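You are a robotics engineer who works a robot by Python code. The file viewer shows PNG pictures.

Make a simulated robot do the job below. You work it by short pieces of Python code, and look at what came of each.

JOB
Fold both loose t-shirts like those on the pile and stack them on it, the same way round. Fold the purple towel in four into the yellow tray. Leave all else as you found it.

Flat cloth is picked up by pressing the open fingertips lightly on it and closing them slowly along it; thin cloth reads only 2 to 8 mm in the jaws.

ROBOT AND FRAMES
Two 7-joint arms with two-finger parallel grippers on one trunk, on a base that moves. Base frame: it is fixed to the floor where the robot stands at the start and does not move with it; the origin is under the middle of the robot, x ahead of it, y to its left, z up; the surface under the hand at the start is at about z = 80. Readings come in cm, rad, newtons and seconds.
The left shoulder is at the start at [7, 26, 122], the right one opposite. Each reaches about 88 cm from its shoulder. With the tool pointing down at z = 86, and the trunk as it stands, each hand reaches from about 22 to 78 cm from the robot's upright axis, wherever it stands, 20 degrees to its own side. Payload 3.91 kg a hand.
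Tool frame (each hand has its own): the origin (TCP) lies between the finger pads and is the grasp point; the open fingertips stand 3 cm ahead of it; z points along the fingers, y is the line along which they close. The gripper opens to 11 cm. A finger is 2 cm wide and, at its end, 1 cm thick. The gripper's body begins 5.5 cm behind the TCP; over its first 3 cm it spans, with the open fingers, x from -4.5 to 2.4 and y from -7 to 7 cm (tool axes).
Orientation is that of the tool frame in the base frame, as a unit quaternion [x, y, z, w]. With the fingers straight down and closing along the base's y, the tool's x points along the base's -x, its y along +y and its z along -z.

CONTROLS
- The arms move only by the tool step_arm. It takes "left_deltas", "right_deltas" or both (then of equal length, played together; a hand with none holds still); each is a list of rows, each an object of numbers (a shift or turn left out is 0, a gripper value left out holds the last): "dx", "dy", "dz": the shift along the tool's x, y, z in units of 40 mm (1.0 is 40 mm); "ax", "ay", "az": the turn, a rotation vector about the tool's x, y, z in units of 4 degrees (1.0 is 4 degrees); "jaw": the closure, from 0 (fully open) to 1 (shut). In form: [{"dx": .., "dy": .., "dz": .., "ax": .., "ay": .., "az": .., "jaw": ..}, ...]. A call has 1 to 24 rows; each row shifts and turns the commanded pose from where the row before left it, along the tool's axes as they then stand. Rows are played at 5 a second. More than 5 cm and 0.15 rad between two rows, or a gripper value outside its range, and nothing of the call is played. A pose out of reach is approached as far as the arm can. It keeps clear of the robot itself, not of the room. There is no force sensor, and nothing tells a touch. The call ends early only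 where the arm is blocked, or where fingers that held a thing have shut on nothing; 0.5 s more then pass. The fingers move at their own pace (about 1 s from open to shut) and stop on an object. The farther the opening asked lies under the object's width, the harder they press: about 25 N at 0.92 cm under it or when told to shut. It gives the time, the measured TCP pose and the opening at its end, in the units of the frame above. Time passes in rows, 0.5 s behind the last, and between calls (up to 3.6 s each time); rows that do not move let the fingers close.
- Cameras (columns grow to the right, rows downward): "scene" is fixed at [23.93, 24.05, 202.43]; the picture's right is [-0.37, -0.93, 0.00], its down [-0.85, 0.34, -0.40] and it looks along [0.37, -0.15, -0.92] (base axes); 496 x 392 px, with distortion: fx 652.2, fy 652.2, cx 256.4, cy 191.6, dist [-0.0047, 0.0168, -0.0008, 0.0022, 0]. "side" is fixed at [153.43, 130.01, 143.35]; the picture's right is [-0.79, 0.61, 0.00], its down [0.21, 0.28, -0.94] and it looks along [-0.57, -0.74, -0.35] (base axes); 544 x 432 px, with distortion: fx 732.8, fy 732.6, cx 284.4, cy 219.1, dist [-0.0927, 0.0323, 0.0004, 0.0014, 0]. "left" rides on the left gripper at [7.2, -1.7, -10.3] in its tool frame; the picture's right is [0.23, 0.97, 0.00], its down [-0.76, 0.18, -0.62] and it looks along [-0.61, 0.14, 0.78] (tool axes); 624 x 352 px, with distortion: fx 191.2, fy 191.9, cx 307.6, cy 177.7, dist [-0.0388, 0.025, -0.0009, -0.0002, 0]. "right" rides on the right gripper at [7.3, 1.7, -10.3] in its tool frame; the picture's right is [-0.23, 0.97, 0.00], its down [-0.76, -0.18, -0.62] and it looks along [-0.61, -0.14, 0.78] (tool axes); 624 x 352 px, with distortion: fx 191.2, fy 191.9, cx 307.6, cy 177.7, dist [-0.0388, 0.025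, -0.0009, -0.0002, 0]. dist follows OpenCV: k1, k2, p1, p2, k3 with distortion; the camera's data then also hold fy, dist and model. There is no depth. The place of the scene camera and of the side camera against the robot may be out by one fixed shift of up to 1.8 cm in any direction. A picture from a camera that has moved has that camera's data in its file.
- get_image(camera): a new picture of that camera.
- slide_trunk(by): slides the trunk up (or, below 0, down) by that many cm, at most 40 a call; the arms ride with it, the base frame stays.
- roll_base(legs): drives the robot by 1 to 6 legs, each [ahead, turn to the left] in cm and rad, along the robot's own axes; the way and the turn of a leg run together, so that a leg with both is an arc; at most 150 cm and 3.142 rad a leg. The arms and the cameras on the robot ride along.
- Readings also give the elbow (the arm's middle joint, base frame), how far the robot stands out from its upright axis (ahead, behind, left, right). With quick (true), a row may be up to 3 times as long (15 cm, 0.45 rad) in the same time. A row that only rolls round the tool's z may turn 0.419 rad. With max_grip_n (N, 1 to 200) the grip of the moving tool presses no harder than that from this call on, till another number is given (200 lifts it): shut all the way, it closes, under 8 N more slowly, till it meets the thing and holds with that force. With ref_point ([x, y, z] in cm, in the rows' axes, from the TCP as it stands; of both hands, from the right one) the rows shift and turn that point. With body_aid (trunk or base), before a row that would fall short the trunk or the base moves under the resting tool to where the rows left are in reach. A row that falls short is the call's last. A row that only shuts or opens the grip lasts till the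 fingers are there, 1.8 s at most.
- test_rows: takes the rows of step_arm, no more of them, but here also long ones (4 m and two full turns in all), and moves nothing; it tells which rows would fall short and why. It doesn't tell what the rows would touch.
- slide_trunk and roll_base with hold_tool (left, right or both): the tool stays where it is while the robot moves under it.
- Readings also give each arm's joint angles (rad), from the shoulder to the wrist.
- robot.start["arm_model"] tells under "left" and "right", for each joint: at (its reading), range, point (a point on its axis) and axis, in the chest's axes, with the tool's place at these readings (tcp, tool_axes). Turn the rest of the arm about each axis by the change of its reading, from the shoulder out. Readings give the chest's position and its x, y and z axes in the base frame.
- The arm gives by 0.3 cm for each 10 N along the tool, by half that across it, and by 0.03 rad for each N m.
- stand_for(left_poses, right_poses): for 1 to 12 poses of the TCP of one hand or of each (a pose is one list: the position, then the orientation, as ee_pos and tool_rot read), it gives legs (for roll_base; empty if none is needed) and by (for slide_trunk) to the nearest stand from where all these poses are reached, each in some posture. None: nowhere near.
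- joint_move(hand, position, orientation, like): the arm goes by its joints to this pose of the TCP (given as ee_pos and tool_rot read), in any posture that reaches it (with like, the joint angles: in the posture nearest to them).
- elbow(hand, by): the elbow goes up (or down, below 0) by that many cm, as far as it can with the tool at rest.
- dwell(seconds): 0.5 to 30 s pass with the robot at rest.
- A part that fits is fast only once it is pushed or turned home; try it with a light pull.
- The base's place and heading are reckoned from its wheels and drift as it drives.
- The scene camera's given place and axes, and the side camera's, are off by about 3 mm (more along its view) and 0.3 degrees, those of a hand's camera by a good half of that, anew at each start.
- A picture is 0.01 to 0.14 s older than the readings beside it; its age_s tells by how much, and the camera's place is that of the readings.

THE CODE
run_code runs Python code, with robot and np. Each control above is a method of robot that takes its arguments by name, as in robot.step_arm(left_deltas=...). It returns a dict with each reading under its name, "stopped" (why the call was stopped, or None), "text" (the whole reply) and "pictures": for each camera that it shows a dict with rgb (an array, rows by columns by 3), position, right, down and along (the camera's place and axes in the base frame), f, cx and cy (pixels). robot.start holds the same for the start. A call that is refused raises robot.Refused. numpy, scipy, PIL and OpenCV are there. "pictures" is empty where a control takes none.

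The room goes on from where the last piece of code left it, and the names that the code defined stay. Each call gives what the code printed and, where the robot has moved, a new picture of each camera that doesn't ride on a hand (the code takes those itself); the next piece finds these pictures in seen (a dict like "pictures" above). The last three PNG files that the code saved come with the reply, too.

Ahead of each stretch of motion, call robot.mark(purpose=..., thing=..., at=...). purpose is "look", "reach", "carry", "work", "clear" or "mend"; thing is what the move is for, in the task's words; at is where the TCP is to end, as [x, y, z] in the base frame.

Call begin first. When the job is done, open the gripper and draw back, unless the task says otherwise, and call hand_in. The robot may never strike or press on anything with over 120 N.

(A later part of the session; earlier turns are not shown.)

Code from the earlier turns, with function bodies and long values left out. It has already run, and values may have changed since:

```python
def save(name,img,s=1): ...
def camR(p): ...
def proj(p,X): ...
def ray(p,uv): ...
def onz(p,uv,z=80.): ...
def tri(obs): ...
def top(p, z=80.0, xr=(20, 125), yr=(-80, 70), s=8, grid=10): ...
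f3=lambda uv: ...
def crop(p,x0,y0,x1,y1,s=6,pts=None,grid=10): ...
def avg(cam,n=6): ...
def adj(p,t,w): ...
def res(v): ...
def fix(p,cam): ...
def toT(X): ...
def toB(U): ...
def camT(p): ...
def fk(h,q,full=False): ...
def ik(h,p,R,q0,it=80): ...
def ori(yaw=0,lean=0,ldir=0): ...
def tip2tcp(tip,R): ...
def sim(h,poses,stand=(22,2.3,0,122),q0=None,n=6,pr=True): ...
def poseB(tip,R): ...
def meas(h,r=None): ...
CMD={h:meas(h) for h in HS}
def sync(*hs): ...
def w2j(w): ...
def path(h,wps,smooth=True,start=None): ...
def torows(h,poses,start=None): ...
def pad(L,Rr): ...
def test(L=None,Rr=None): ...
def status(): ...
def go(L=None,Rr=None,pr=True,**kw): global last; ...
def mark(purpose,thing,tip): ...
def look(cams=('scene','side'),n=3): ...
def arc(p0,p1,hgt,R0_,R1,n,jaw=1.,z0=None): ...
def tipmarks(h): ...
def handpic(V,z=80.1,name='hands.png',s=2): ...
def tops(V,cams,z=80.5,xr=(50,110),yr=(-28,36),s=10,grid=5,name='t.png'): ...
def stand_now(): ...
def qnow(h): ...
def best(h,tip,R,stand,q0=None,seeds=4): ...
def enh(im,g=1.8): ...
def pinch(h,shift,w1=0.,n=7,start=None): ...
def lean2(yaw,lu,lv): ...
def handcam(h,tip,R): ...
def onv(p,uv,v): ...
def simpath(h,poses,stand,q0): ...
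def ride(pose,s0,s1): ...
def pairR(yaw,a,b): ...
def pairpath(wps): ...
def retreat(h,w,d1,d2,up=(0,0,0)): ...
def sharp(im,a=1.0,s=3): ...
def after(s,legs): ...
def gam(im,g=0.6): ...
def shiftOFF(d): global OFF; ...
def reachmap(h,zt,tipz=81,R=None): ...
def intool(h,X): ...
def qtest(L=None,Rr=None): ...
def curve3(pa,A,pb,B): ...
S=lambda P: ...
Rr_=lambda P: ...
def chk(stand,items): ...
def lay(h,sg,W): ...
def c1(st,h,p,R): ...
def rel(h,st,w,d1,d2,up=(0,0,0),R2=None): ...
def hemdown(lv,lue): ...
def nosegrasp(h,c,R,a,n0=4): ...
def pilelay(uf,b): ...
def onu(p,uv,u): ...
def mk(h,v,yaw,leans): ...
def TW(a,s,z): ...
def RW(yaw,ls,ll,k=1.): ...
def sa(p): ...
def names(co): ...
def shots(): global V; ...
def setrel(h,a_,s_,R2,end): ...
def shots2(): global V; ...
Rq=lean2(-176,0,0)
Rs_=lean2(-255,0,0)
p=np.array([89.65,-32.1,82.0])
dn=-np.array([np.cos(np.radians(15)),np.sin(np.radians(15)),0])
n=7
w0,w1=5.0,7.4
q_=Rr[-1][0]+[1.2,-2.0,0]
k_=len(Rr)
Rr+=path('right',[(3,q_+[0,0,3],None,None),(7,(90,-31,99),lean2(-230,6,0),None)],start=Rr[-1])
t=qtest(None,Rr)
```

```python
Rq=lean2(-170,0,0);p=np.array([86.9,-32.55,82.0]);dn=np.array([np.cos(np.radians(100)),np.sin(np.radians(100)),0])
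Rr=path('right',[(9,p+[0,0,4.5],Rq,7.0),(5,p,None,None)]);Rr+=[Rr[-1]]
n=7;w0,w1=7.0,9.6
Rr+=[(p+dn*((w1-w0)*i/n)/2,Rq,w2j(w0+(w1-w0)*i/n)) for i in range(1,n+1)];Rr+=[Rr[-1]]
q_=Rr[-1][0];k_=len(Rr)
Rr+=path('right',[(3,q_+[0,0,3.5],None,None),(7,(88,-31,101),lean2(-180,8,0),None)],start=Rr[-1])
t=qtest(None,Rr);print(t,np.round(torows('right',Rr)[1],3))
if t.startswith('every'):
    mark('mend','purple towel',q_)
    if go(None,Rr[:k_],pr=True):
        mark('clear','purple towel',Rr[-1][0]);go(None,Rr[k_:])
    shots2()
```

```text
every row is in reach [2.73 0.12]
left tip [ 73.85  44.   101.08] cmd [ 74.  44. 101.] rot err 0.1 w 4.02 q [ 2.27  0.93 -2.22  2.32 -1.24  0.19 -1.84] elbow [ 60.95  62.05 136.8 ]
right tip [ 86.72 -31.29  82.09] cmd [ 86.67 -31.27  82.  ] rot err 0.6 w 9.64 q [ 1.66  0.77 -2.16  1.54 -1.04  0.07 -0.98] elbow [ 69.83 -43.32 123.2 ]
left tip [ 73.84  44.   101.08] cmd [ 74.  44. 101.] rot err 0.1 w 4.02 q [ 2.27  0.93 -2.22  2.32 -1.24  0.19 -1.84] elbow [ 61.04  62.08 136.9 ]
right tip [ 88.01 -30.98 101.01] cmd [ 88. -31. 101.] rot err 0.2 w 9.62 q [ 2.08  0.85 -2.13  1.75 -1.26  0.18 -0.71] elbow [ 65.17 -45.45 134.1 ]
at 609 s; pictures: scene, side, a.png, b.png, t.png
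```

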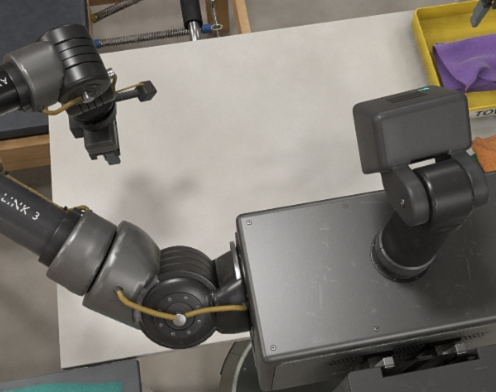

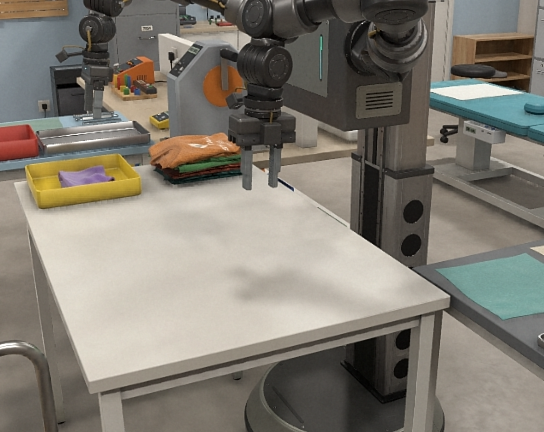

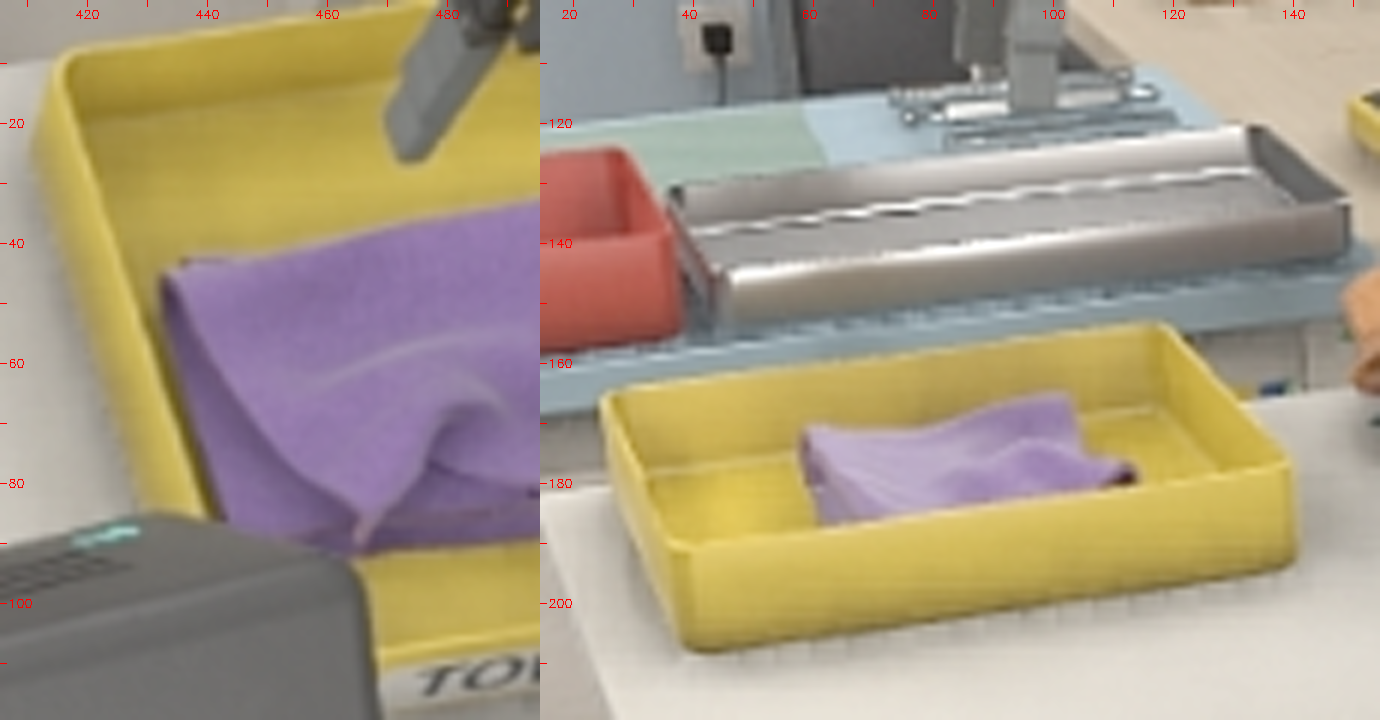

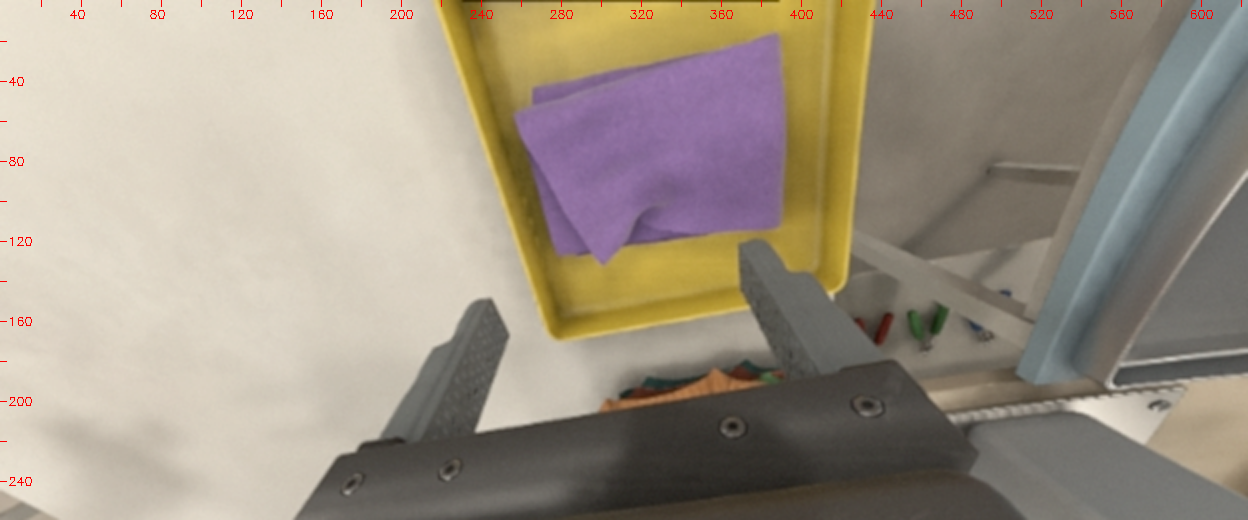

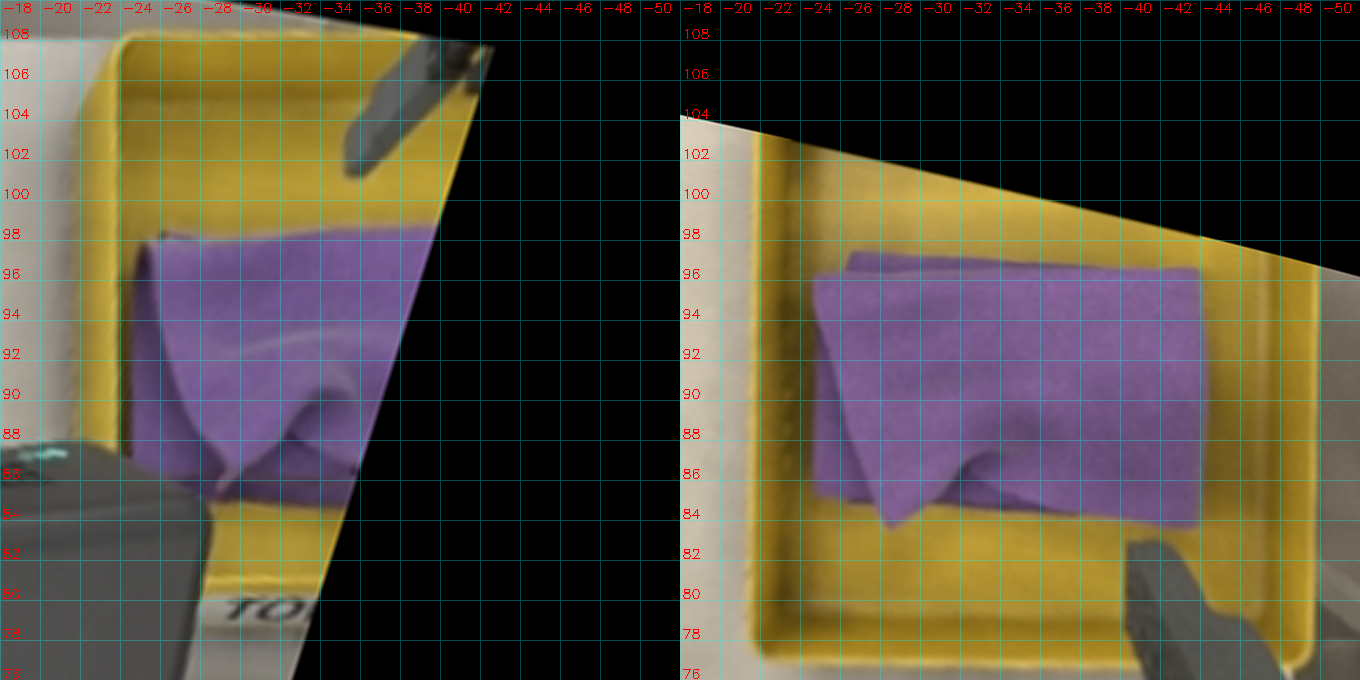

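```python
Rz_=lean2(-262,0,0)
Rr=path('right',[(11,(87.0,-40,86),Rz_,2.0),(3,(87.0,-38.6,82.9),None,None),(10,(86.0,-26.0,82.8),None,None)]);Rr+=[Rr[-1]]
t=qtest(None,Rr);print(t,np.round(torows('right',Rr)[1],3))
if t.startswith('every'):
    mark('mend','purple towel',Rr[-1][0])
    go(None,Rr)
    V=look(('scene','side','right'),4)
    save('a.png',np.hstack([crop(gam(V['scene']['rgb'],0.7),406,0,496,120,6),crop(gam(V['side']['rgb'],0.7),35,125,135,215,8)]))
    save('b.png',crop(gam(V['right']['rgb'],0.8),100,0,500,240,3,grid=10))
```

```text
every row is in reach [1.91 0.13]
left tip [ 73.87  44.01 101.06] cmd [ 74.  44. 101.] rot err 0.1 w 4.02 q [ 2.27  0.93 -2.22  2.32 -1.24  0.19 -1.84] elbow [ 61.04  62.08 136.8 ]
right tip [ 85.97 -25.94  82.84] cmd [ 86.  -26.   82.8] rot err 0.4 w 2.02 q [ 1.6   0.73 -2.01  1.62 -1.15  0.    0.74] elbow [ 70.87 -41.98 122.1 ]
at 614 s; pictures: scene, side, a.png, b.png
```

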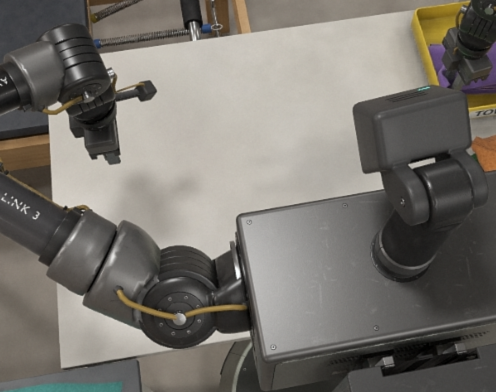

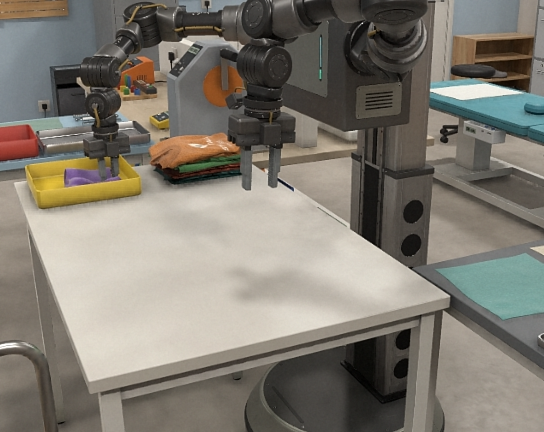

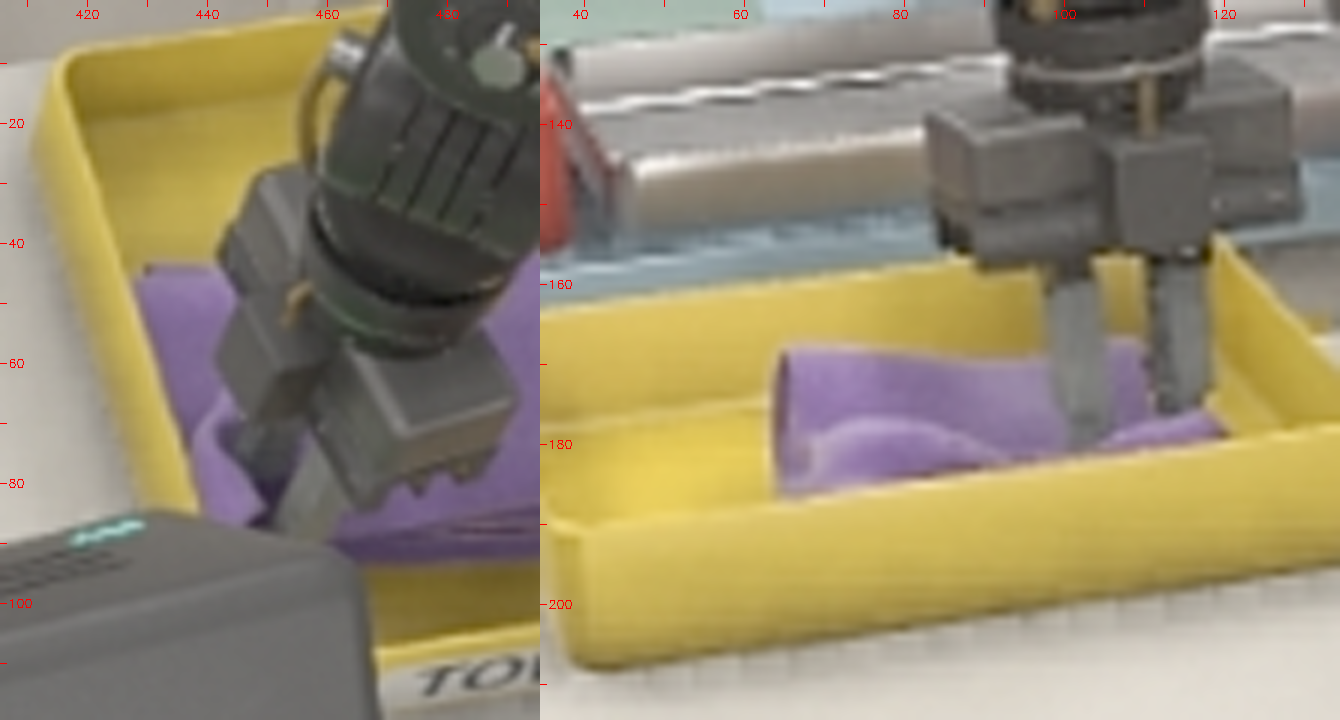

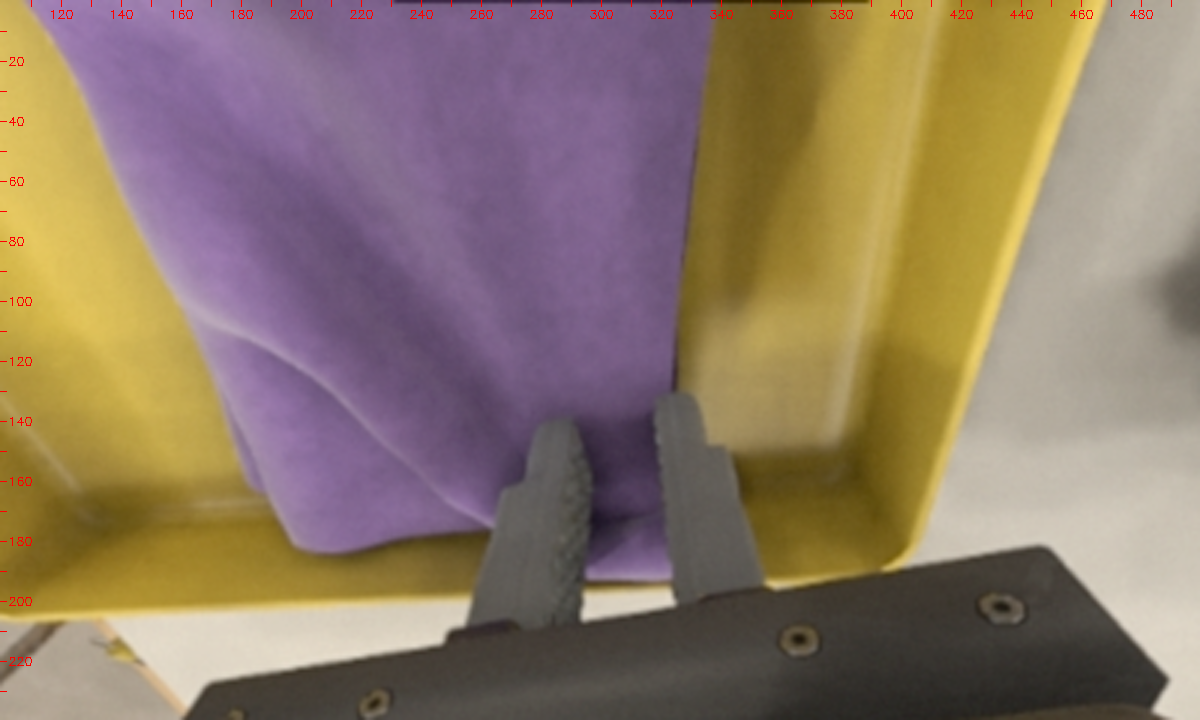

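```python
p=CMD['right'][0]
q_=np.array([87.0,-29.8,82.0])
Rr=path('right',[(2,(p[0],p[1]-0.1,82.05),None,None),(6,q_,None,None)]);Rr+=[Rr[-1]];k_=len(Rr)
Rr+=path('right',[(3,q_+[0,0,3.5],None,None),(8,(89,-31,100),lean2(-215,8,0),5.0)],start=Rr[-1])
t=qtest(None,Rr);print(t,np.round(torows('right',Rr)[1],3))
if t.startswith('every'):
    mark('mend','purple towel',q_)
    if go(None,Rr[:k_],pr=True):
        mark('clear','purple towel',Rr[-1][0]);go(None,Rr[k_:])
    shots2()
```

```text
every row is in reach [2.25 0.1 ]
left tip [ 73.83  44.   101.09] cmd [ 74.  44. 101.] rot err 0.1 w 4.02 q [ 2.27  0.93 -2.22  2.32 -1.24  0.19 -1.84] elbow [ 60.95  62.05 136.8 ]
right tip [ 86.99 -29.81  82.1 ] cmd [ 87.  -29.8  82. ] rot err 0.5 w 2.0 q [ 1.59  0.77 -2.03  1.52 -1.12  0.04  0.61] elbow [ 69.99 -43.09 121.7 ]
left tip [ 73.84  43.97 101.1 ] cmd [ 74.  44. 101.] rot err 0.2 w 4.02 q [ 2.27  0.93 -2.22  2.32 -1.24  0.2  -1.84] elbow [ 60.95  62.05 136.8 ]
right tip [ 89.01 -31.03 100.06] cmd [ 89. -31. 100.] rot err 0.6 w 5.0 q [ 2.02  0.84 -2.08  1.7  -1.27  0.16 -0.13] elbow [ 65.96 -45.28 132.9 ]
at 619 s; pictures: scene, side, a.png, b.png, t.png
```

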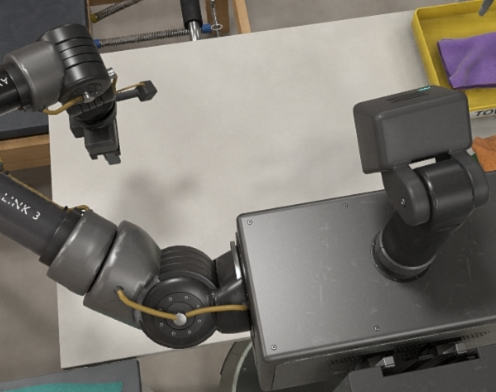

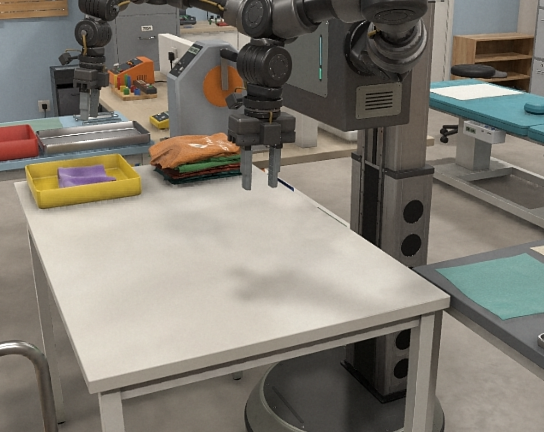

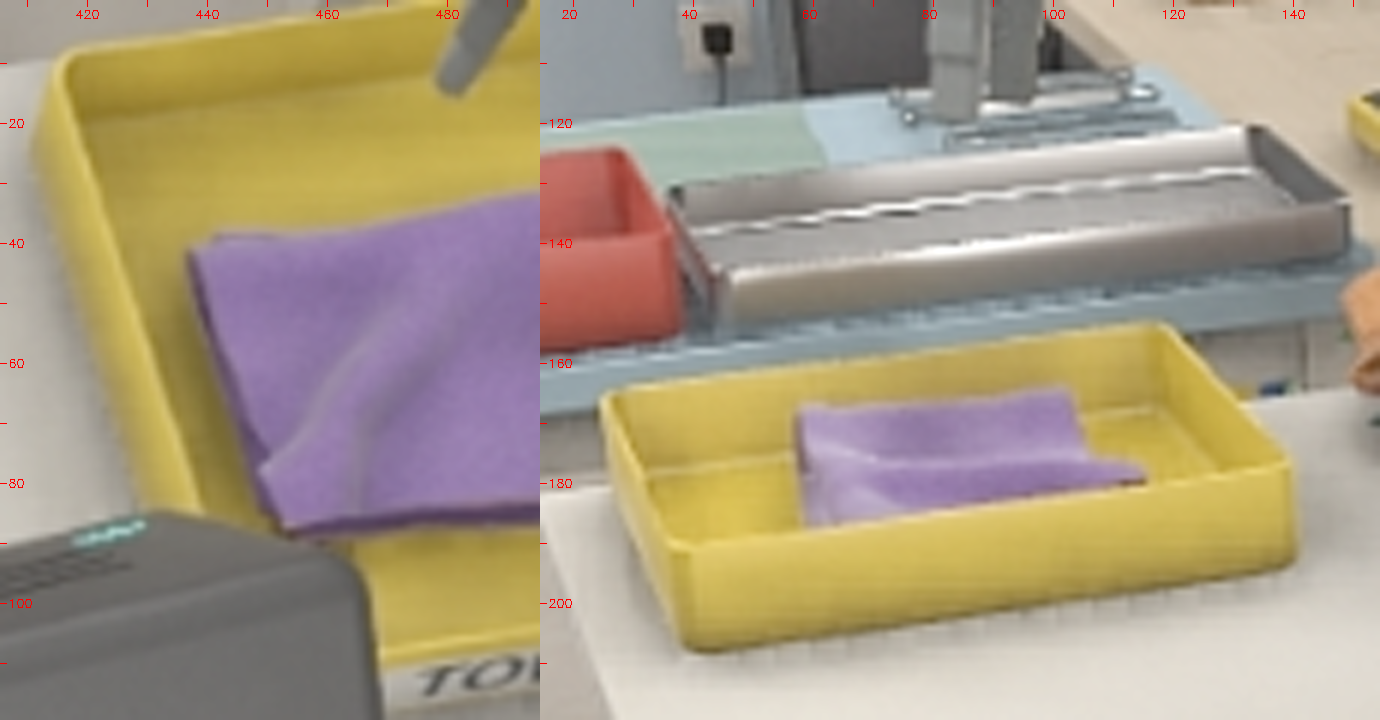

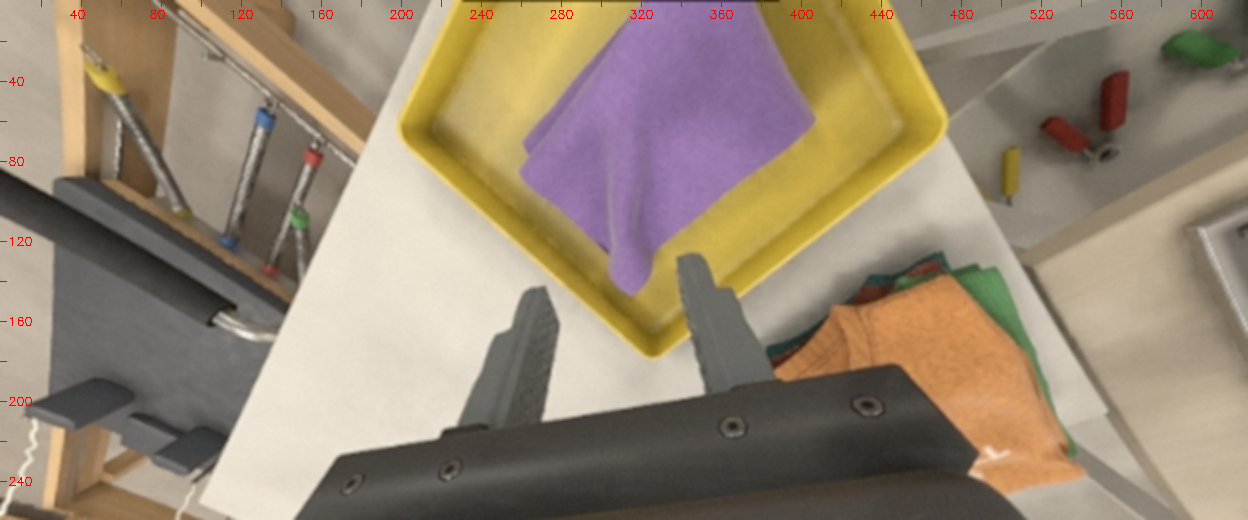

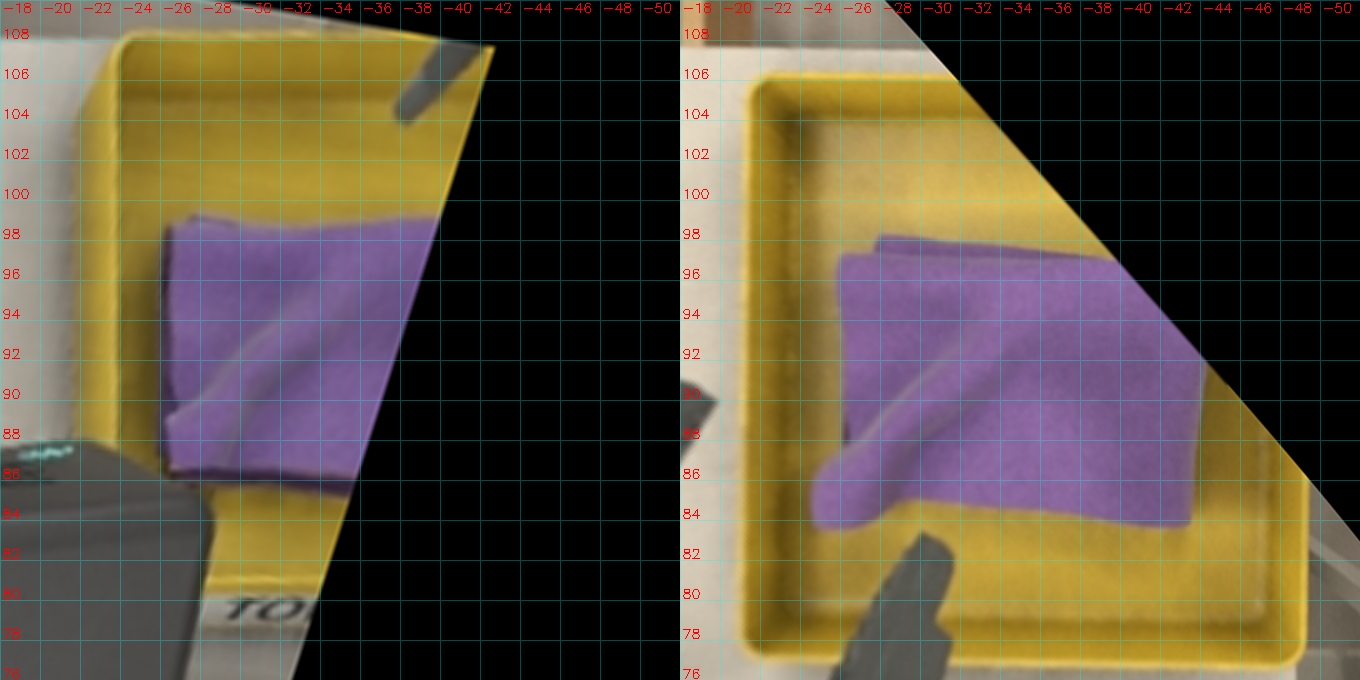

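```python
V=look(('scene','side','right'),12)
save('a.png',np.hstack([crop(gam(V['scene']['rgb'],0.55),428,28,496,100,12,grid=5),crop(gam(V['right']['rgb'],0.8),250,10,394,154,6,grid=10)]))
save('b.png',crop(gam(V['side']['rgb'],0.9),45,155,125,195,16,grid=5))
print('A',tri([(V['scene'],(453,87)),(V['right'],(316,147)),(V['side'],(115.5,178))]))
print('ridge end',tri([(V['scene'],(449,77.5)),(V['right'],(304.5,138))]))
print('nose',tri([(V['scene'],(438,42)),(V['right'],(259.5,85))]))
print('fold near',tri([(V['side'],(102,165)),(V['right'],(407,59.5))]))
```

```text
A (array([ 84.95, -25.68,  84.41]), array([0.4 , 0.69, 0.4 ]))
ridge end (array([ 87.11, -25.42,  84.58]), array([0.49, 0.49]))
nose (array([ 97.45, -26.28,  82.79]), array([0.39, 0.39]))
fold near (array([ 84.79, -43.13,  83.35]), array([0.55, 0.55]))
at 619 s; pictures: a.png, b.png
```

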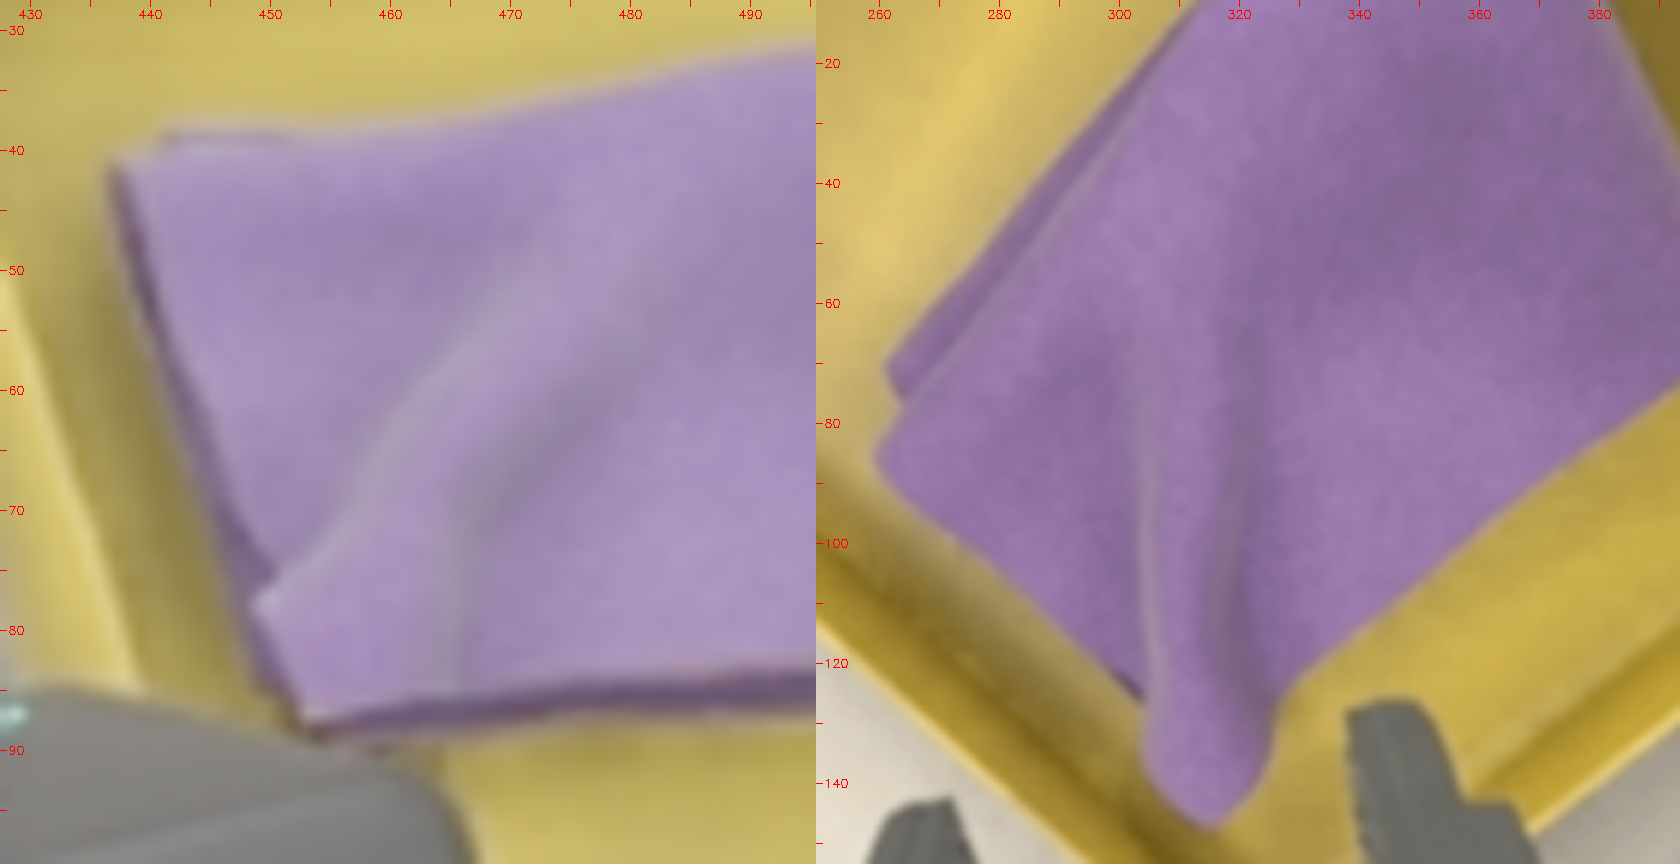

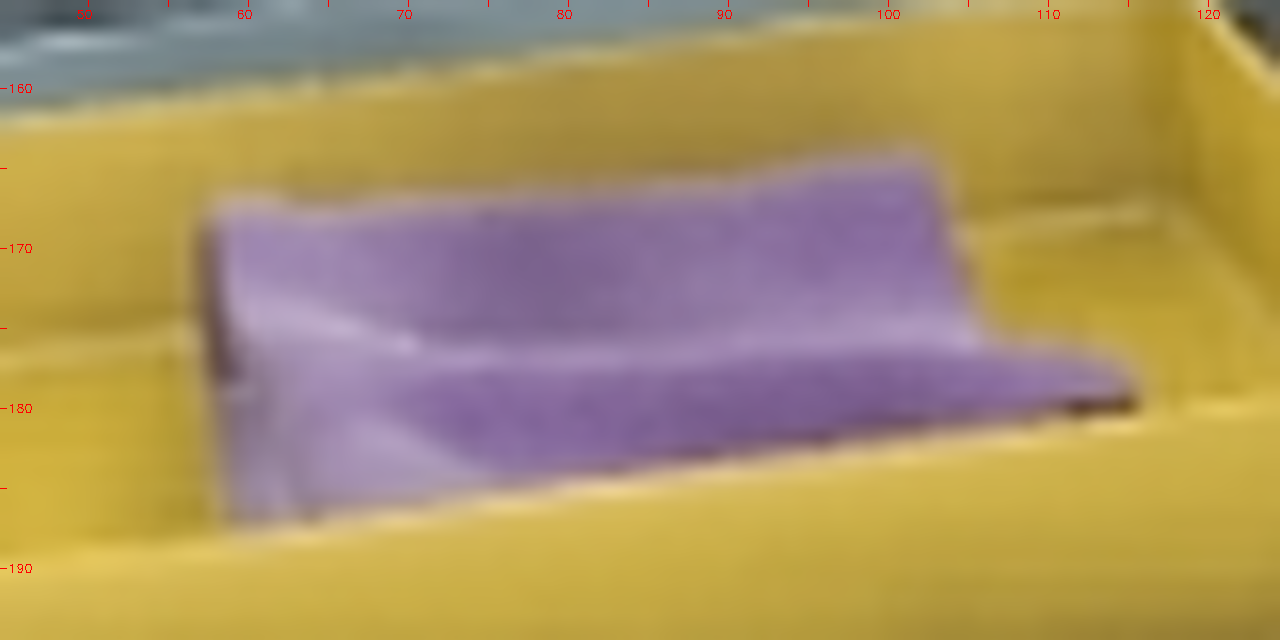

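```python
Rr=path('right',[(10,(72,-28,114),lean2(-195,4,0),11.0)])
L=path('left',[(10,(70,42,108),None,11.0)])
t=qtest(L,Rr);print(t)
e,el,q=simpath('right',Rr,stand_now(),qnow('right'));print(np.round(e.max(),2),np.round(el[[0,5,-1]],1).tolist())
if t.startswith('every'):
    mark('clear','purple towel',Rr[-1][0]);go(L,Rr)
    V=look(('scene','side','right'),6)
    save('a.png',crop(gam(V['side']['rgb'],0.85),15,120,265,220,6,grid=10))
    save('b.png',V['right']['rgb'],2.4)
    save('t.png',top(V['right'],88,xr=(40,82),yr=(-54,-16),s=20,grid=2))
```

```text
every row is in reach
0.01 [[64.7, -44.0, 133.4], [58.5, -46.4, 138.3], [54.0, -46.5, 142.4]]
left tip [ 69.88  41.96 108.05] cmd [ 70.  42. 108.] rot err 0.3 w 11.0 q [ 2.47  0.92 -2.13  2.46 -1.29  0.42 -1.68] elbow [ 57.75  61.68 141.1 ]
right tip [ 71.98 -28.12 114.  ] cmd [ 72. -28. 114.] rot err 0.4 w 11.0 q [ 2.62  0.94 -2.16  2.27 -1.42  0.56 -0.11] elbow [ 54.44 -47.85 142.7 ]
at 622 s; pictures: scene, side, a.png, b.png, t.png
```

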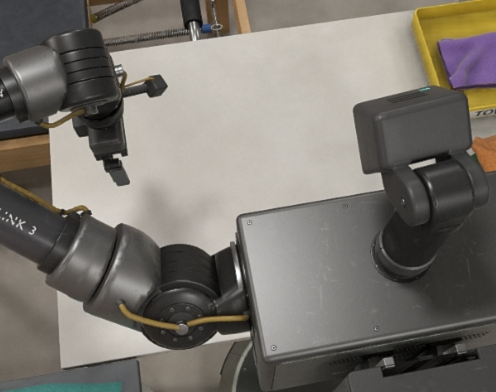

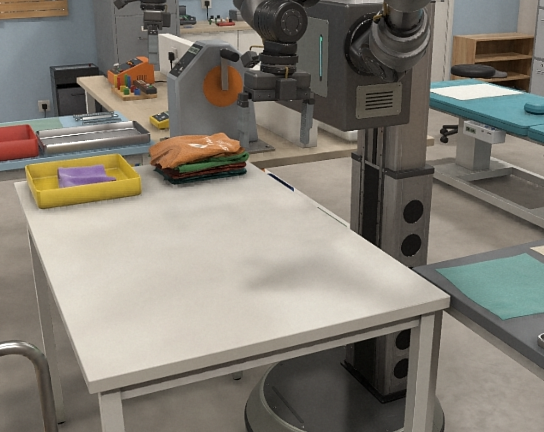

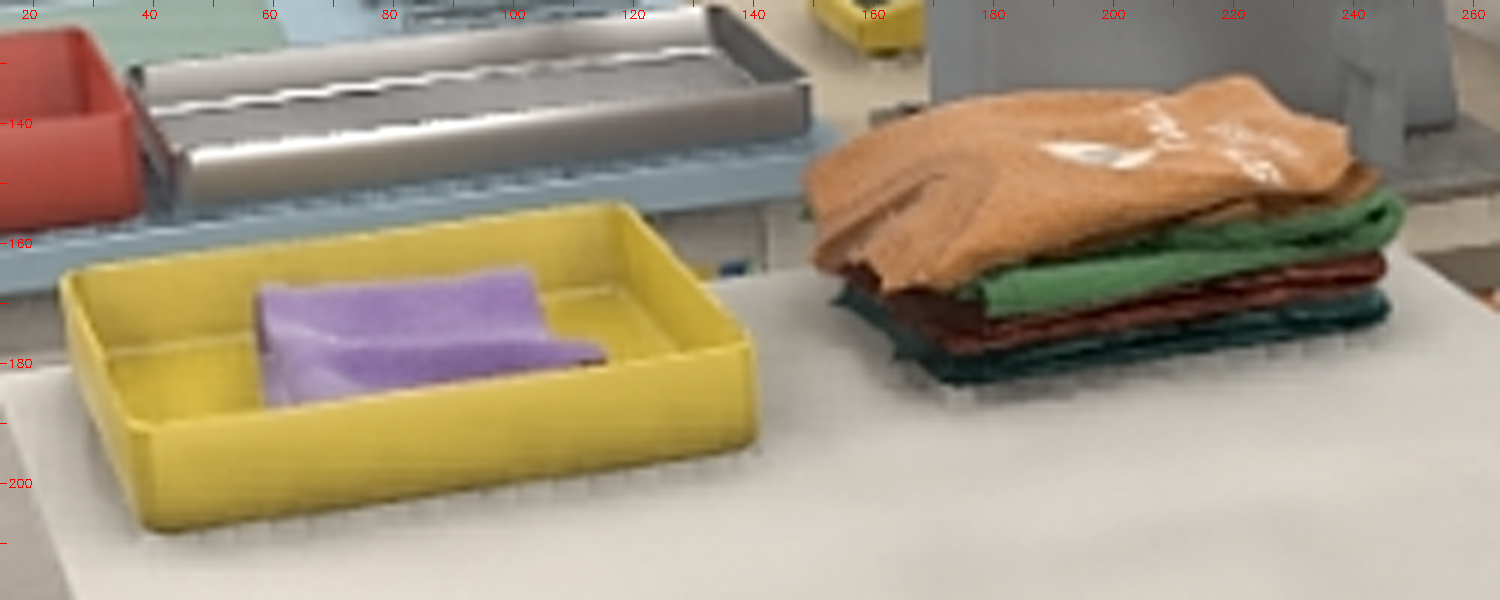

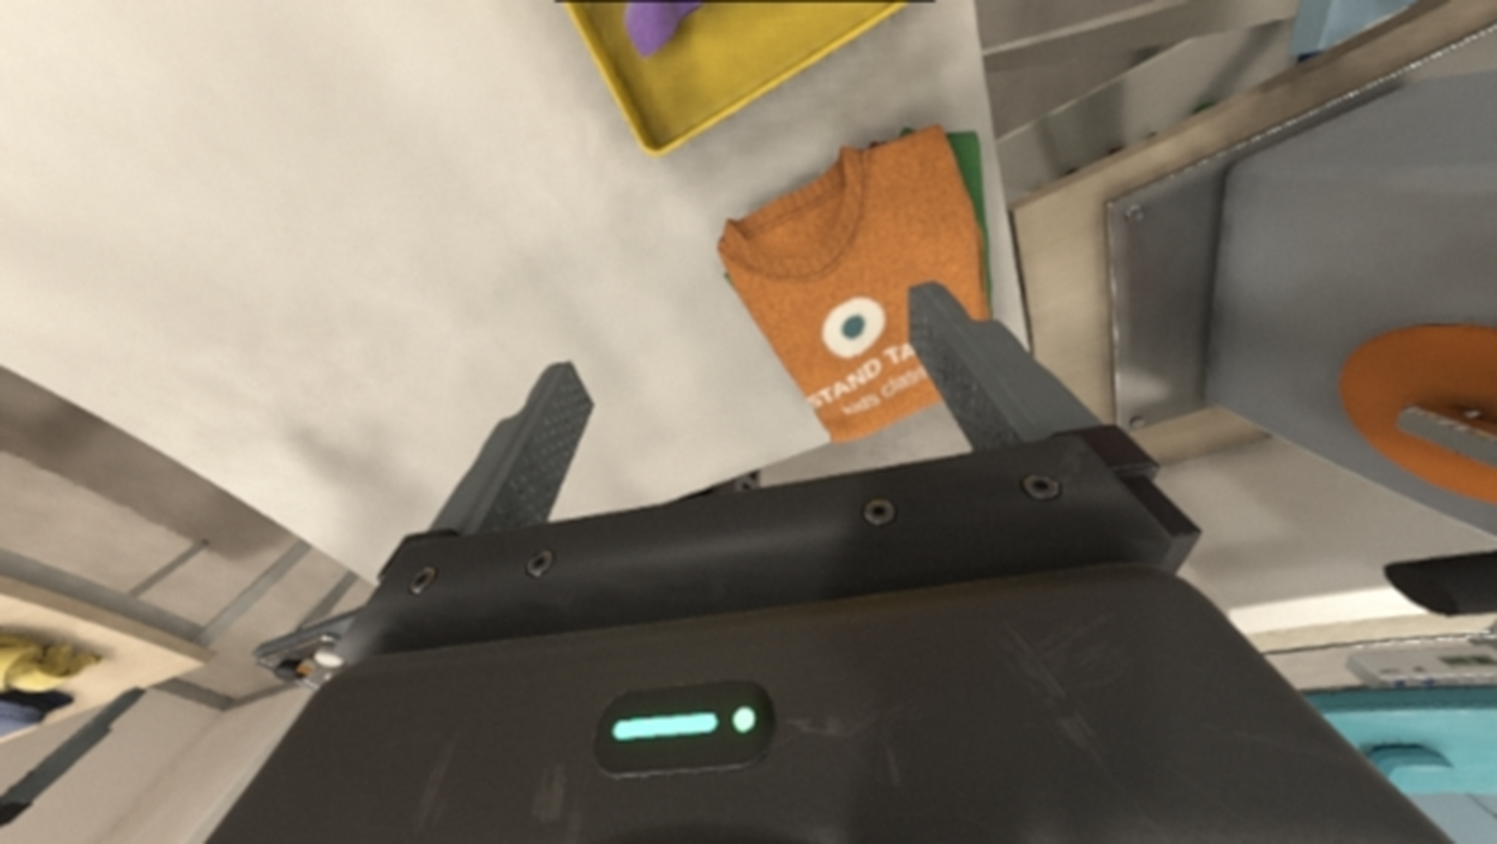

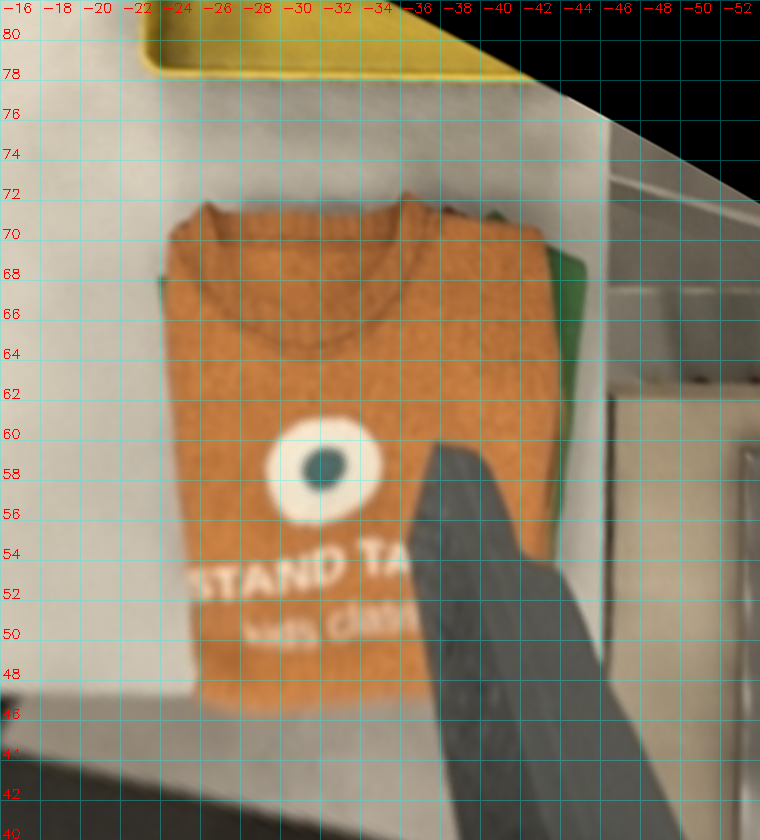

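```python
a0=robot.start['pictures']['side']['rgb'];b0=robot.start['pictures']['scene']['rgb']
save('a.png',np.hstack([a0,V['side']['rgb']]),1.6)
save('b.png',np.hstack([b0,V['scene']['rgb']]),1.6)
```

```text
at 622 s; pictures: a.png, b.png
```

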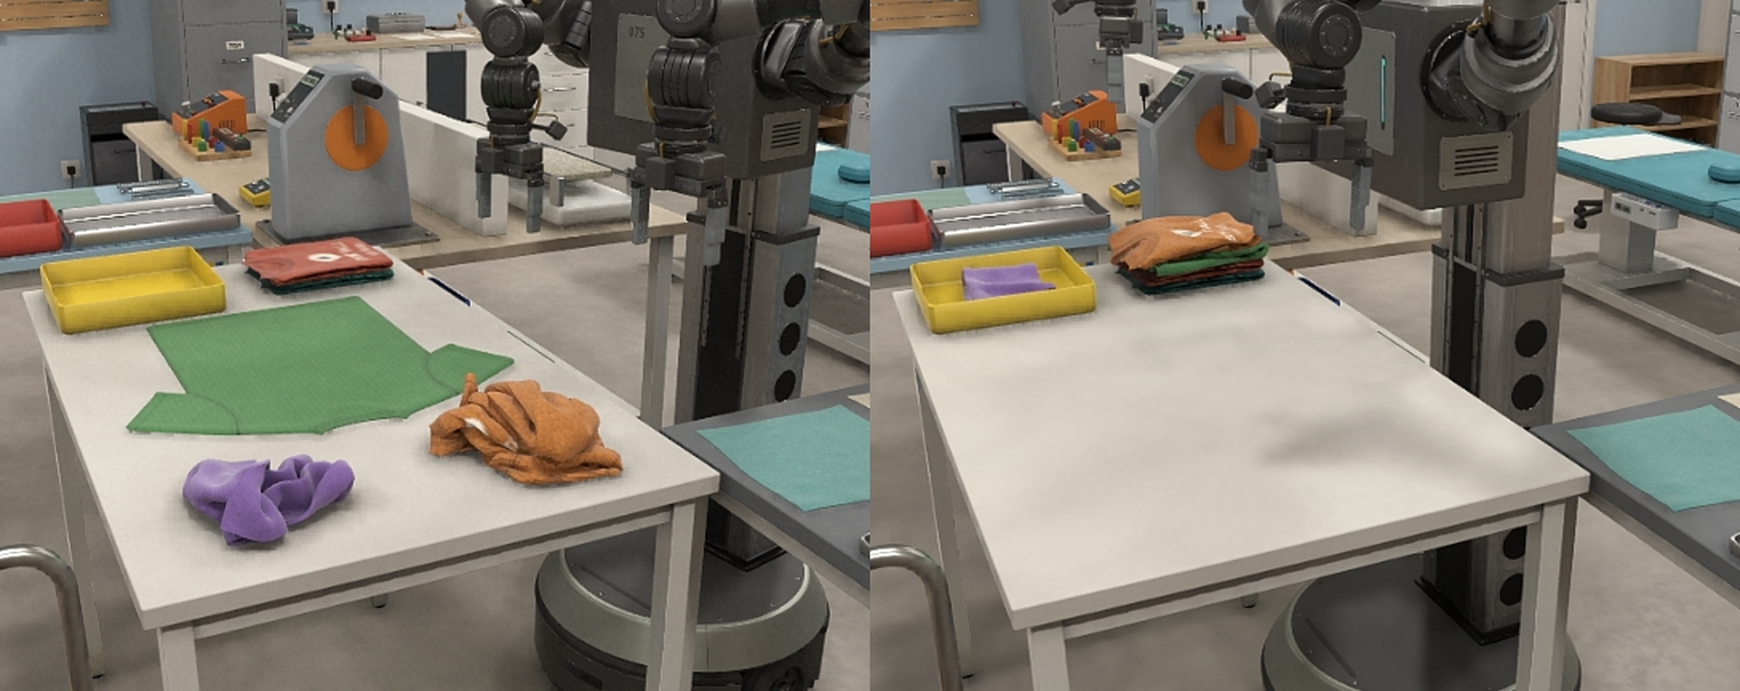

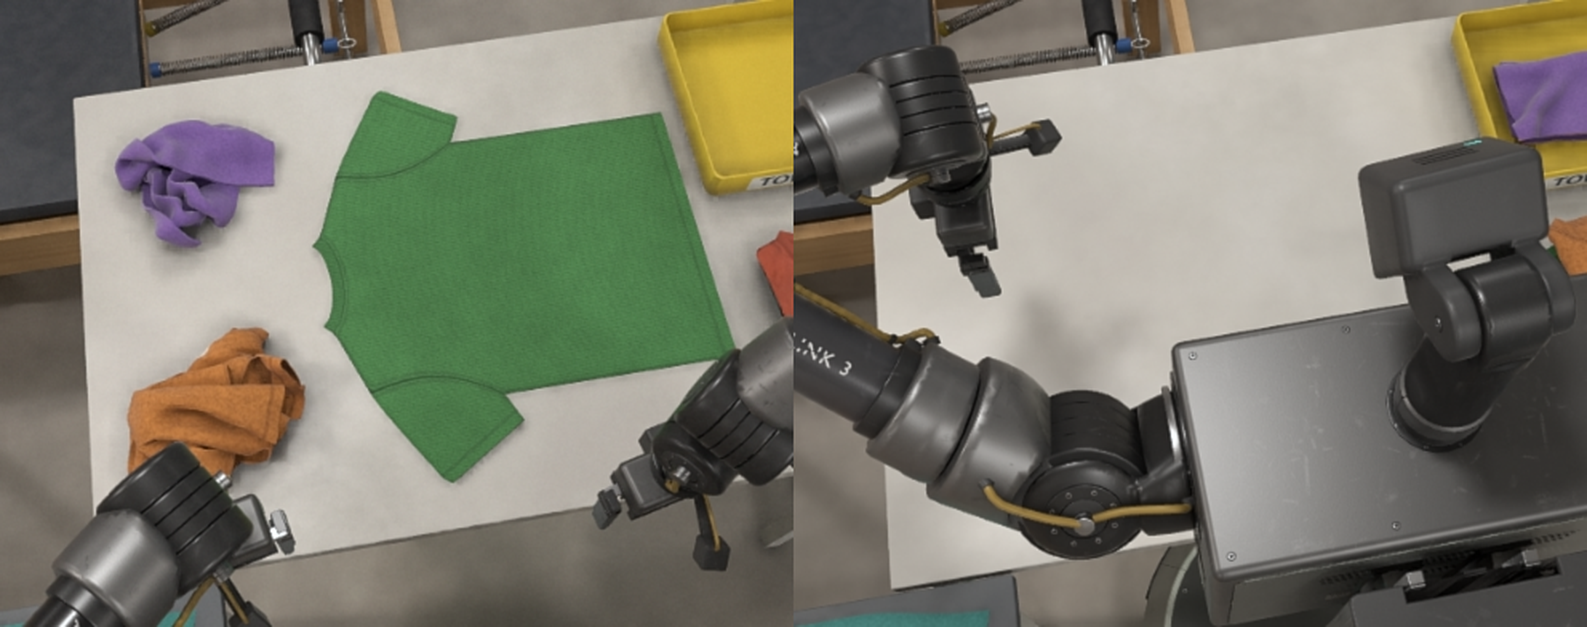

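Request:
hand_in()

```text
Handed in.
```

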